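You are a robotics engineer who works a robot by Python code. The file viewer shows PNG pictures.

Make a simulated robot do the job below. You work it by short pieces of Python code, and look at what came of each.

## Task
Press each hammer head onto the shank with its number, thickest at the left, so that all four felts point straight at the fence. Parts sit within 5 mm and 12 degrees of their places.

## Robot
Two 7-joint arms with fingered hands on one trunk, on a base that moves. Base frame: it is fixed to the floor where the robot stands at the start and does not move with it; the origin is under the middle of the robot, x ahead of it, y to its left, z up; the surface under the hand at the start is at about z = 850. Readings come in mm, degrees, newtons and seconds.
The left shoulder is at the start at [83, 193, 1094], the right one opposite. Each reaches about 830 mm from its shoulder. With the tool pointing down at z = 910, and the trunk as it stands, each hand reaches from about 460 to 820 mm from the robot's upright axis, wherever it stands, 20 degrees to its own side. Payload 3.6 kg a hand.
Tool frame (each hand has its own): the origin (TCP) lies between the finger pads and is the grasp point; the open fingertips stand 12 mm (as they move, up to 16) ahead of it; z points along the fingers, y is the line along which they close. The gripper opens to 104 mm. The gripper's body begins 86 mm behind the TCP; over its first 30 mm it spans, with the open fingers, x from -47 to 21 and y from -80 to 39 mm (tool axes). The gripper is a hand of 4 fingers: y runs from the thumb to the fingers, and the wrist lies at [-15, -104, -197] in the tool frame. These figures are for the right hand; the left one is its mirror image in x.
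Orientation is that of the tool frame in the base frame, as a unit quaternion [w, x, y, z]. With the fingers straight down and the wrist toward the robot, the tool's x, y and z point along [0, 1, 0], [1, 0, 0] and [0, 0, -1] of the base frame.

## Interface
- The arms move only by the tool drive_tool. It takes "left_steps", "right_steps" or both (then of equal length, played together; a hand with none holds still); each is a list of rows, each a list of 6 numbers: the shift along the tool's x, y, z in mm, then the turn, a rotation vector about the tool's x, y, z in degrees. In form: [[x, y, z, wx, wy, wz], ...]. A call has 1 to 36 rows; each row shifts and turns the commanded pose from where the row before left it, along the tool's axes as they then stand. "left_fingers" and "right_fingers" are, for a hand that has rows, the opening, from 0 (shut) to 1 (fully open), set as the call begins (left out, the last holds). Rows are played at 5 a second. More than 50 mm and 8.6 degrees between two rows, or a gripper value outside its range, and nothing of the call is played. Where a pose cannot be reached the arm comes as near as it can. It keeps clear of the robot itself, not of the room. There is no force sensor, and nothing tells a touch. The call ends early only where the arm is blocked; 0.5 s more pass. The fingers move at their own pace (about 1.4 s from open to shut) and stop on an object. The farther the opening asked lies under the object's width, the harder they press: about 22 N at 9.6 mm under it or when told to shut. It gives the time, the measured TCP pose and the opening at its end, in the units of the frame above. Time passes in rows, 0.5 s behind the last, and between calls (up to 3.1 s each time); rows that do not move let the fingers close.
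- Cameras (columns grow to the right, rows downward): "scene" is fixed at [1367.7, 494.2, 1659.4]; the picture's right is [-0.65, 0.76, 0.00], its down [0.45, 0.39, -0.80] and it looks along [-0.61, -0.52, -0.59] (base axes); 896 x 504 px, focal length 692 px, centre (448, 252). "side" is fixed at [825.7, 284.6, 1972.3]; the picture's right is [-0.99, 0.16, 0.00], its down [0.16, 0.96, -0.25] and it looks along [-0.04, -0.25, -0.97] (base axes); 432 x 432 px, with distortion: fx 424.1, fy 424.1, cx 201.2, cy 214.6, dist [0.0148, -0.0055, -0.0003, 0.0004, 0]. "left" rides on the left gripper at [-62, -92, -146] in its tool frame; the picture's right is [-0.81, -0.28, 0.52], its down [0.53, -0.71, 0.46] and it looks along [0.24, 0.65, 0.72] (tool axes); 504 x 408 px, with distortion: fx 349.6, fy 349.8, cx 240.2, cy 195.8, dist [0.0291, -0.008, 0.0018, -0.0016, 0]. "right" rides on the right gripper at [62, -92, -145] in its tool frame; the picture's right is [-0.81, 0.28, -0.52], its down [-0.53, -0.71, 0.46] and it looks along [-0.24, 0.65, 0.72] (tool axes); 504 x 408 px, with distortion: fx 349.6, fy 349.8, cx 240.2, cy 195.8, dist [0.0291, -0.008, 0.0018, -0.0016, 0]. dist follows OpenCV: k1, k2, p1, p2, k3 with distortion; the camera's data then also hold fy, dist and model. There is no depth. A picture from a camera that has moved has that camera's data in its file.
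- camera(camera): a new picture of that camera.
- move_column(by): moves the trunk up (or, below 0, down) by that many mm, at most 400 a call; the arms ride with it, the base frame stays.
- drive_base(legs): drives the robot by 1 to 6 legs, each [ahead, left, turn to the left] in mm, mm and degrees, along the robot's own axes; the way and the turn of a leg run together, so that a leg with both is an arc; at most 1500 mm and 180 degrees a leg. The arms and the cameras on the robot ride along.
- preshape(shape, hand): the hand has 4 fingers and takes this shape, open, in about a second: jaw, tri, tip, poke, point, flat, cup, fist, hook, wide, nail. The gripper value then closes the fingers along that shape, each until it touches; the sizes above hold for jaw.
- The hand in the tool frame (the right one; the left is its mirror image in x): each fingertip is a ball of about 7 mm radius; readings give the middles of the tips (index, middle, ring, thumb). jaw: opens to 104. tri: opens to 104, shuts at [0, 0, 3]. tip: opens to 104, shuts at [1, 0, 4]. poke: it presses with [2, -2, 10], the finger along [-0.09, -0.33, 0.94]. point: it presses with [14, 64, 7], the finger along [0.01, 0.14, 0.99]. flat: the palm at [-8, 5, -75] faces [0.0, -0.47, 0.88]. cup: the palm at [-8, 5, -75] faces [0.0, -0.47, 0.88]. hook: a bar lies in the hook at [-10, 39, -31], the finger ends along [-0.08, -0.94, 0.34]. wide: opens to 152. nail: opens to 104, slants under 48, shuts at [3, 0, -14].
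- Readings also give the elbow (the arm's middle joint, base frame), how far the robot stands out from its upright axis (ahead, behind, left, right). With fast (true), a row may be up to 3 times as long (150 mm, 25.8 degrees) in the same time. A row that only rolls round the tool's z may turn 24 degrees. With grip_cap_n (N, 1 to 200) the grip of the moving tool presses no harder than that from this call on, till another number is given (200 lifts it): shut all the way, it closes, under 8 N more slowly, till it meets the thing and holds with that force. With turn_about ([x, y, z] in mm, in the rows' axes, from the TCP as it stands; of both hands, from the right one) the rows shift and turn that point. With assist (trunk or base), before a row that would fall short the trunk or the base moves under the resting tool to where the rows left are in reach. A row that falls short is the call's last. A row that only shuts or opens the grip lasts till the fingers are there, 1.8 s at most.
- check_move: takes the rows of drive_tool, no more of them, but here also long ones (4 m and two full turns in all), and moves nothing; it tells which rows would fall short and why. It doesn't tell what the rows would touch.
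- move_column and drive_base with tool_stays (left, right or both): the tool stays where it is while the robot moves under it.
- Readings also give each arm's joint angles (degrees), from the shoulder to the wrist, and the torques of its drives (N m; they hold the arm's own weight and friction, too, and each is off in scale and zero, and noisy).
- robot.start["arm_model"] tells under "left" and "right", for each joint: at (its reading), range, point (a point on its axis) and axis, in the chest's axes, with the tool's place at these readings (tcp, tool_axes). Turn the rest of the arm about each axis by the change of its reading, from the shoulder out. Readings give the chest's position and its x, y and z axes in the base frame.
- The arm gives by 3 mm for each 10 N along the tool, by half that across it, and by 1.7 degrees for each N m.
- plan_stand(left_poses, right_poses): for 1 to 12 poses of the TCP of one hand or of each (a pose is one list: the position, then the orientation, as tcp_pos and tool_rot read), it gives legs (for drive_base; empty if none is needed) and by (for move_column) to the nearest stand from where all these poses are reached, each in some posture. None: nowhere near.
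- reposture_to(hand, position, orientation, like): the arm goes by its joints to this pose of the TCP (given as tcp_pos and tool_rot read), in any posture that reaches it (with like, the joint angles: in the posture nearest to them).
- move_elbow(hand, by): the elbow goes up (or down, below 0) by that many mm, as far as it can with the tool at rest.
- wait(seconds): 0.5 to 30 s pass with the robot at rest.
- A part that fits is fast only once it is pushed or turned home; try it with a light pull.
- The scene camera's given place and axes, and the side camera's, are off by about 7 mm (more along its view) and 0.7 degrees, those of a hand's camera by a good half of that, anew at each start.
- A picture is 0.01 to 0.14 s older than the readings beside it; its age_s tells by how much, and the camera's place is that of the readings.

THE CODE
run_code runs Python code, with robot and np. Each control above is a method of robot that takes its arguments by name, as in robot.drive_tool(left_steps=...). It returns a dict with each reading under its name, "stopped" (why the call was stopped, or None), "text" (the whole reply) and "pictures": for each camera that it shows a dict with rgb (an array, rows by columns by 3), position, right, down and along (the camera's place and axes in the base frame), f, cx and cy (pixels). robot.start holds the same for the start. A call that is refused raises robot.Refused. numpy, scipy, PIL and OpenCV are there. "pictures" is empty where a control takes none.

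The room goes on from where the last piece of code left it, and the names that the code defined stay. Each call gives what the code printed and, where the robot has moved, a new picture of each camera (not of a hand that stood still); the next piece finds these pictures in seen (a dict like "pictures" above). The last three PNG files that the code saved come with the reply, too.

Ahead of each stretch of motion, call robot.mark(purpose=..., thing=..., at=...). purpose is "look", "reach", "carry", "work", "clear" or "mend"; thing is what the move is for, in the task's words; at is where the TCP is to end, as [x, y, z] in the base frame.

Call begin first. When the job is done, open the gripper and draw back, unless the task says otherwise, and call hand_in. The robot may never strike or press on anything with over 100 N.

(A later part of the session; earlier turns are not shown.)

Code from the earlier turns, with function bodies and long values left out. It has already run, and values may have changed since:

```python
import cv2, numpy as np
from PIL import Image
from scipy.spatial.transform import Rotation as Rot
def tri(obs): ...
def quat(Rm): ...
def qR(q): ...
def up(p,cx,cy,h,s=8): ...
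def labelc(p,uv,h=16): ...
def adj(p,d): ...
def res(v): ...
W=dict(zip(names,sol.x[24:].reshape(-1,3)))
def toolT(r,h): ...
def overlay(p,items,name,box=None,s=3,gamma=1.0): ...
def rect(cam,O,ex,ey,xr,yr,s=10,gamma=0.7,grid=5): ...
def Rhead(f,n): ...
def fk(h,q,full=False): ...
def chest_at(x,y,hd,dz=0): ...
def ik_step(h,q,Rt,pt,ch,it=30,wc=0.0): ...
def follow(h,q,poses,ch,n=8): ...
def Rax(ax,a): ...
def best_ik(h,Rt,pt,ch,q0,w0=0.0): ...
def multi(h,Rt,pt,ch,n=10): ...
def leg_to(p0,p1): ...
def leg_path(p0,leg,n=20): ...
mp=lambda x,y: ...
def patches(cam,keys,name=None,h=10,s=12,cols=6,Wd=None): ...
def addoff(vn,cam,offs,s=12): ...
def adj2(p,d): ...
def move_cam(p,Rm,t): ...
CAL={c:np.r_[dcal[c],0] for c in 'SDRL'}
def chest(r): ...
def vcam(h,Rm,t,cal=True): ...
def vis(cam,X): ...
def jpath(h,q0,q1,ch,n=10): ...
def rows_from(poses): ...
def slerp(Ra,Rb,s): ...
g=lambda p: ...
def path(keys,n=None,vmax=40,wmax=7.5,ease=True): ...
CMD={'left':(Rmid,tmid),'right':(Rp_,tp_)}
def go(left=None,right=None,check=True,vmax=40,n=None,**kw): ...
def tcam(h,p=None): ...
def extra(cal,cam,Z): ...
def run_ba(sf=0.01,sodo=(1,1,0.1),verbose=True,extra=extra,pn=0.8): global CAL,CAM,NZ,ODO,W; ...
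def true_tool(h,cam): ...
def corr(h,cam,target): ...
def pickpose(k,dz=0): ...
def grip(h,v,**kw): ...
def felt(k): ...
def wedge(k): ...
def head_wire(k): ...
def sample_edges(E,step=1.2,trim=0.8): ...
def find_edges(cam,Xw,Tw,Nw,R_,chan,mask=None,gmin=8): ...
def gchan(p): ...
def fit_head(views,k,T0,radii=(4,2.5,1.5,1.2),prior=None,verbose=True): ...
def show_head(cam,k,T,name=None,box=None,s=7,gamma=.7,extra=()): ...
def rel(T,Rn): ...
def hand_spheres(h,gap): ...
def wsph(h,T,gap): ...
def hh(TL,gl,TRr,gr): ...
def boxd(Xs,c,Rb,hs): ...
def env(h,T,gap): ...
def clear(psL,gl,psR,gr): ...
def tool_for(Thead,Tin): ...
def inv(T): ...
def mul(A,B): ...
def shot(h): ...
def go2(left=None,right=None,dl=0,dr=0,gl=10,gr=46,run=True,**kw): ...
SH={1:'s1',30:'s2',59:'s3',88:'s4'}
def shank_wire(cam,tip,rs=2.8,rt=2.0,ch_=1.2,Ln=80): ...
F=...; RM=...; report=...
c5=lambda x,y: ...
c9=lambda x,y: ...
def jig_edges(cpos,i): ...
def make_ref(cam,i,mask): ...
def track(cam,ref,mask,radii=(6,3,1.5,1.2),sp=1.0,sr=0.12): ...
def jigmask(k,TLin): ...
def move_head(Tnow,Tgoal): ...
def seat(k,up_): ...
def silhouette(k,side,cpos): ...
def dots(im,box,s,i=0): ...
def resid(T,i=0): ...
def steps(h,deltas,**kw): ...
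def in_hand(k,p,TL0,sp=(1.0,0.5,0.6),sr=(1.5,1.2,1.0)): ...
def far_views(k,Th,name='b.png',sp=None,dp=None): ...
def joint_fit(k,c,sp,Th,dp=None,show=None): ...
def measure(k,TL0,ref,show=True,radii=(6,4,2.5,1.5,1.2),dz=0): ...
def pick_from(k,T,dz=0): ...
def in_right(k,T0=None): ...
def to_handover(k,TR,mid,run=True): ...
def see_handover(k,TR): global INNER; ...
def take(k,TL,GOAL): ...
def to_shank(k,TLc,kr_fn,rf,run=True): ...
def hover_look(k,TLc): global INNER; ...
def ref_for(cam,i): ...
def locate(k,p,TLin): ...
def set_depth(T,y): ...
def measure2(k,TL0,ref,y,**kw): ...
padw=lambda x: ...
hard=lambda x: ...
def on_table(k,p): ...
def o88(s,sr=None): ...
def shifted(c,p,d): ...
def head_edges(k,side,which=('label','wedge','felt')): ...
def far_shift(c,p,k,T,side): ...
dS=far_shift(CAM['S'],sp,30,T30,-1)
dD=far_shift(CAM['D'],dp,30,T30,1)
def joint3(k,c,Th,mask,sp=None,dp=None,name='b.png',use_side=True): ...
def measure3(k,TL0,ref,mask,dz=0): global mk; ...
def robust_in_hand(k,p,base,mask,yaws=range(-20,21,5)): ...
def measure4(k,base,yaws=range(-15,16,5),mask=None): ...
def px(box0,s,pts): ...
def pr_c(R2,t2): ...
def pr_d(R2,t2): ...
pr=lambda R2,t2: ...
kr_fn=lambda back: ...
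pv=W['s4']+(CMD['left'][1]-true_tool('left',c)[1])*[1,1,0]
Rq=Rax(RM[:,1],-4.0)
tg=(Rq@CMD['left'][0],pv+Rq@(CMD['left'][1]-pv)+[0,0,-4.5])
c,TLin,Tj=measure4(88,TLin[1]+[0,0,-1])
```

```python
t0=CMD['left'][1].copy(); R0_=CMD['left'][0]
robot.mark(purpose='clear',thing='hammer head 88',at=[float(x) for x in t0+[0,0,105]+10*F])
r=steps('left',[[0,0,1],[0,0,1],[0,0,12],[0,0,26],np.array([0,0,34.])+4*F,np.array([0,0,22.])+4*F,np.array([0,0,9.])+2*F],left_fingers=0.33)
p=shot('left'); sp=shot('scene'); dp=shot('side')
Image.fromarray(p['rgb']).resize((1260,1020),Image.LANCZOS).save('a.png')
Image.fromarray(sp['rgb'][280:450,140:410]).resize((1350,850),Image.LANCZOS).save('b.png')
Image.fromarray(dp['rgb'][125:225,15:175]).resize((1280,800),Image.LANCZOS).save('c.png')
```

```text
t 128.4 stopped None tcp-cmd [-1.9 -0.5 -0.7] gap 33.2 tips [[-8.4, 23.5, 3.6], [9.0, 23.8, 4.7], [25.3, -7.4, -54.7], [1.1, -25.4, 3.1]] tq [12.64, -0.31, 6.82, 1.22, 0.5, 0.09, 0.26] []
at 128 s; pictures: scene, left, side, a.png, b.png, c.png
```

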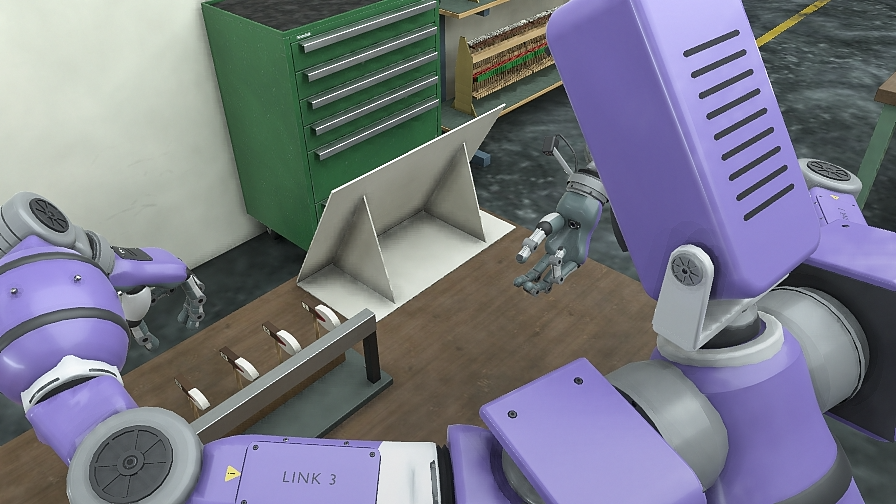

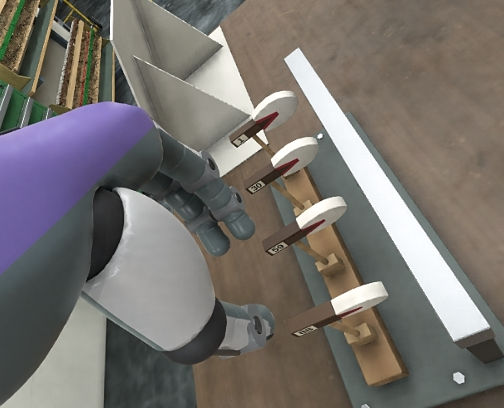

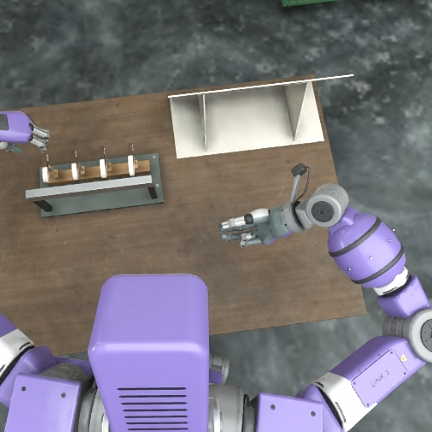

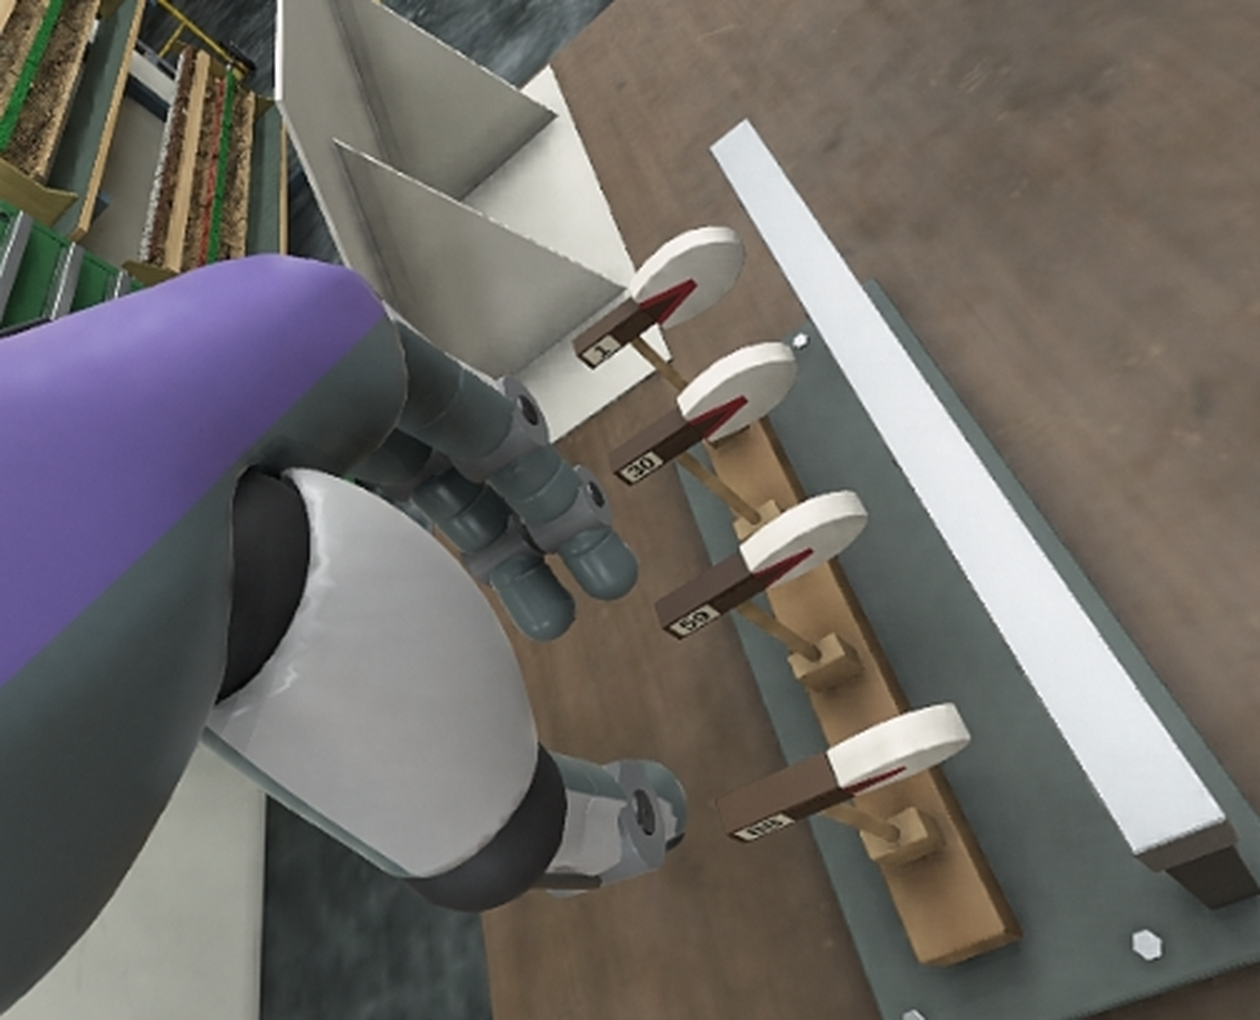

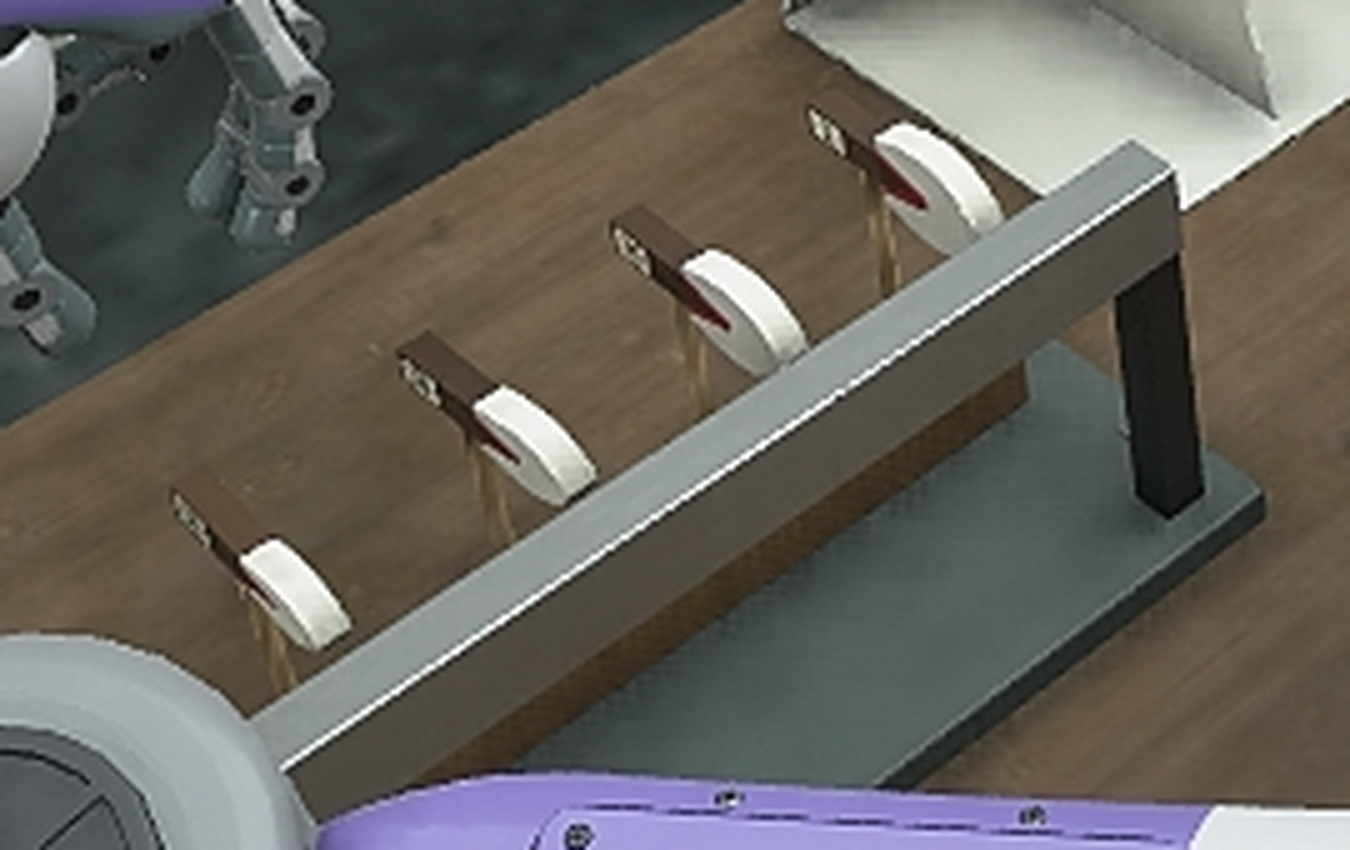

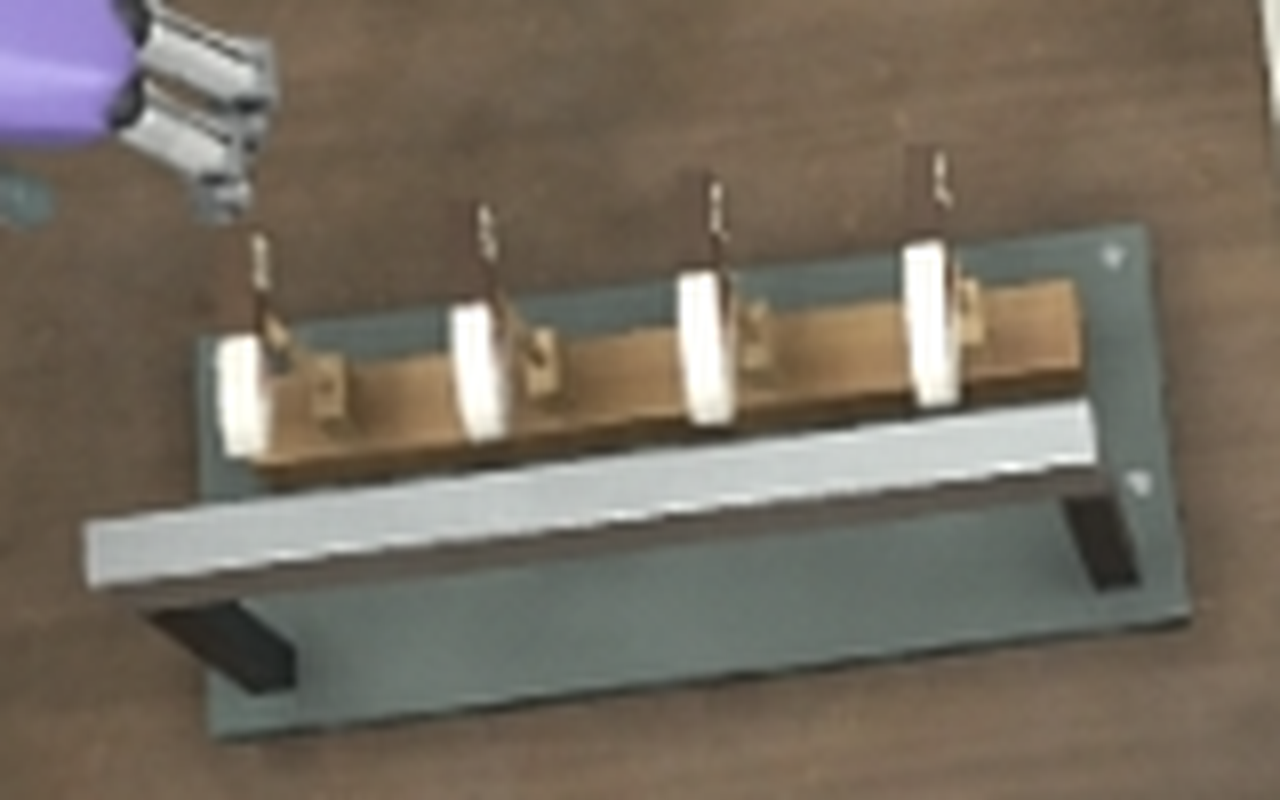

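```python
INNER=True
cam=adj2(p,CAL['L']); jm=np.ones((408,504),np.uint8); jm[:,:280]=0
try:
    c=track(cam,ref_for(cam,4),jm)
except Exception as e:
    print('track failed',e); c=cam
cS=shifted(CAM['S'],sp,dS[0]); cD=shifted(CAM['D'],dp,dD[0])
wires=[]
with np.printoptions(precision=2):
    for k in (1,30,59,88):
        T0=seat(k,-8.5)
        views=[(c,-1,('label','wedge','sil','mold','base'),None),(cS,-1,('sil','base'),None),(cD,1,('sil','base','tip'),None)]
        Tk=fit_head(views,k,T0,radii=(2.5,1.5,1.2,1.0),verbose=False); report(Tk,W[SH[k]],'head %d'%k)
        wires+=[w@Tk[0].T+Tk[1] for w in head_wire(k)]
overlay(c,[('line',c,w,(0,255,0)) for w in wires],'a.png',(215,75,405,355),4,.8)
print(env('left',CMD['left'],33),env('right',CMD['right'],32))
```

```text
track [ 1.32 -1.51 -0.38 -0.06 -0.16  0.25] sd [0.54 0.53 0.11 0.08 0.08 0.02] {'fi': (99, 0.17), 'fo': (99, 0.1), 'fe': (12, -0.04), 'r-': (44, -0.16), 'p-': (60, -0.0), 'b0': (6, 0.02), 'b1': (11, -0.28), 'b2': (6, -0.01), 'b3': (8, 0.07), 'k1': (9, -0.23), 'k-1': (26, 0.06)}
head 1 mouth-tip (u,F,z) [-0.42  0.22 -9.38] rot f,h,n [ 0.58  2.86 -2.7 ]
head 30 mouth-tip (u,F,z) [-0.06 -0.1  -9.02] rot f,h,n [-0.65  1.01 -0.95]
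head 59 mouth-tip (u,F,z) [ 0.22 -0.05 -8.6 ] rot f,h,n [-0.12 -1.5   0.49]
head 88 mouth-tip (u,F,z) [ 0.16  0.64 -8.05] rot f,h,n [-1.72  1.43  0.55]
{'table': np.float64(232.41093532626348), 'fence': np.float64(98.25679682500295), 'easel': np.float64(267.27299622999334), 'shanks': np.float64(93.8989659088439)} {'table': np.float64(171.9054001136841), 'fence': np.float64(203.73210036711737), 'easel': np.float64(169.27806346697264), 'shanks': np.float64(296.40612316872654)}
at 128 s; pictures: a.png
```

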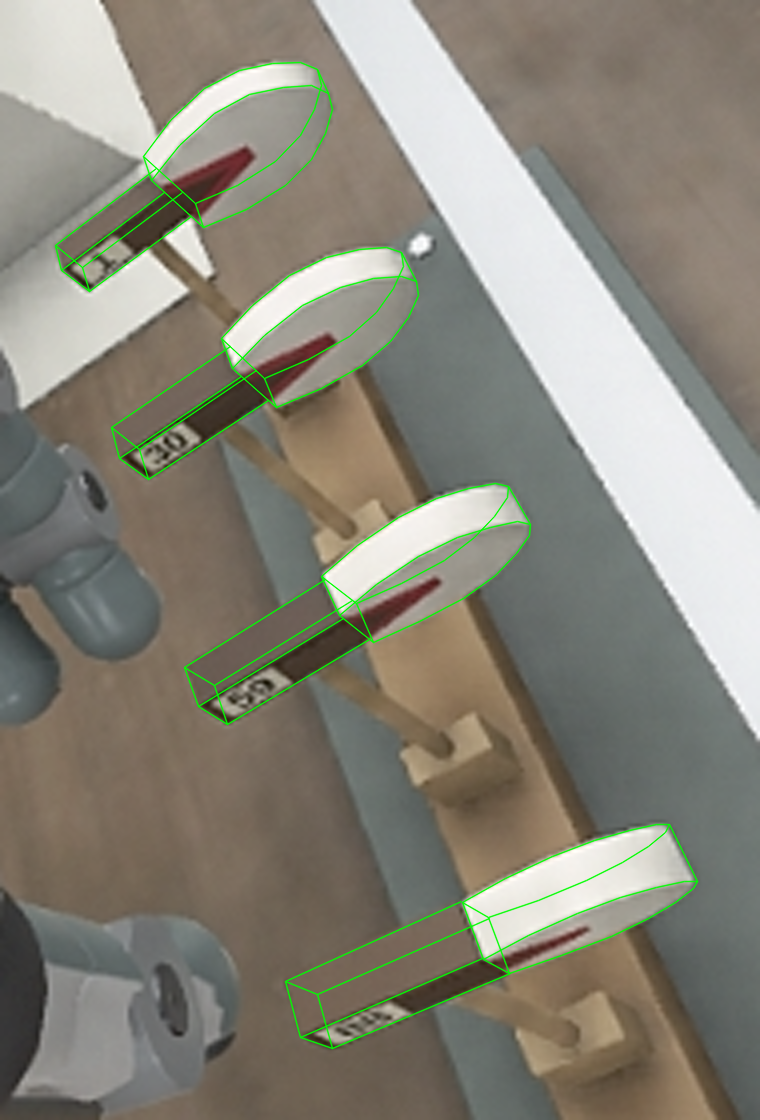

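```python
with np.printoptions(precision=2):
    for k in (1,30,59,88):
        T0=seat(k,-8.6)
        prk=lambda R2,t2:hard(np.r_[(t2-T0[1])/[0.4,0.4,1.0],np.degrees(Rot.from_matrix(T0[0].T@R2).as_rotvec())/[0.3,10,0.3]])
        for nm,views in (('left',[(c,-1,('label','wedge','sil','mold','base'),None)]),('side',[(cD,1,('sil','base','tip'),None)])):
            Tk=fit_head(views,k,T0,radii=(2.0,1.5,1.2,1.0),verbose=False,prior=prk); report(Tk,W[SH[k]],'head %d %s'%(k,nm))
```

```text
head 1 left mouth-tip (u,F,z) [-0.71 -0.35 -9.54] rot f,h,n [ 0.72  0.87 -0.83]
head 1 side mouth-tip (u,F,z) [ 0.27 -0.5  -7.58] rot f,h,n [-0.31  2.68 -0.15]
head 30 left mouth-tip (u,F,z) [ 0.08 -0.18 -8.77] rot f,h,n [-0.26  0.65 -0.46]
head 30 side mouth-tip (u,F,z) [-0.02 -0.19 -8.5 ] rot f,h,n [-0.77  1.56 -0.02]
head 59 left mouth-tip (u,F,z) [ 0.29  0.04 -8.44] rot f,h,n [ 0.02 -1.16 -0.03]
head 59 side mouth-tip (u,F,z) [ 0.32  0.12 -8.65] rot f,h,n [-0.14 -1.66 -0.07]
head 88 left mouth-tip (u,F,z) [ 0.12  0.61 -7.92] rot f,h,n [-1.23  1.49  0.28]
head 88 side mouth-tip (u,F,z) [-0.07  0.24 -9.63] rot f,h,n [-0.34  2.86  0.03]
at 128 s; pictures: none, as the robot has not moved
```

Request:
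hand_in()

```text
Handed in.
```

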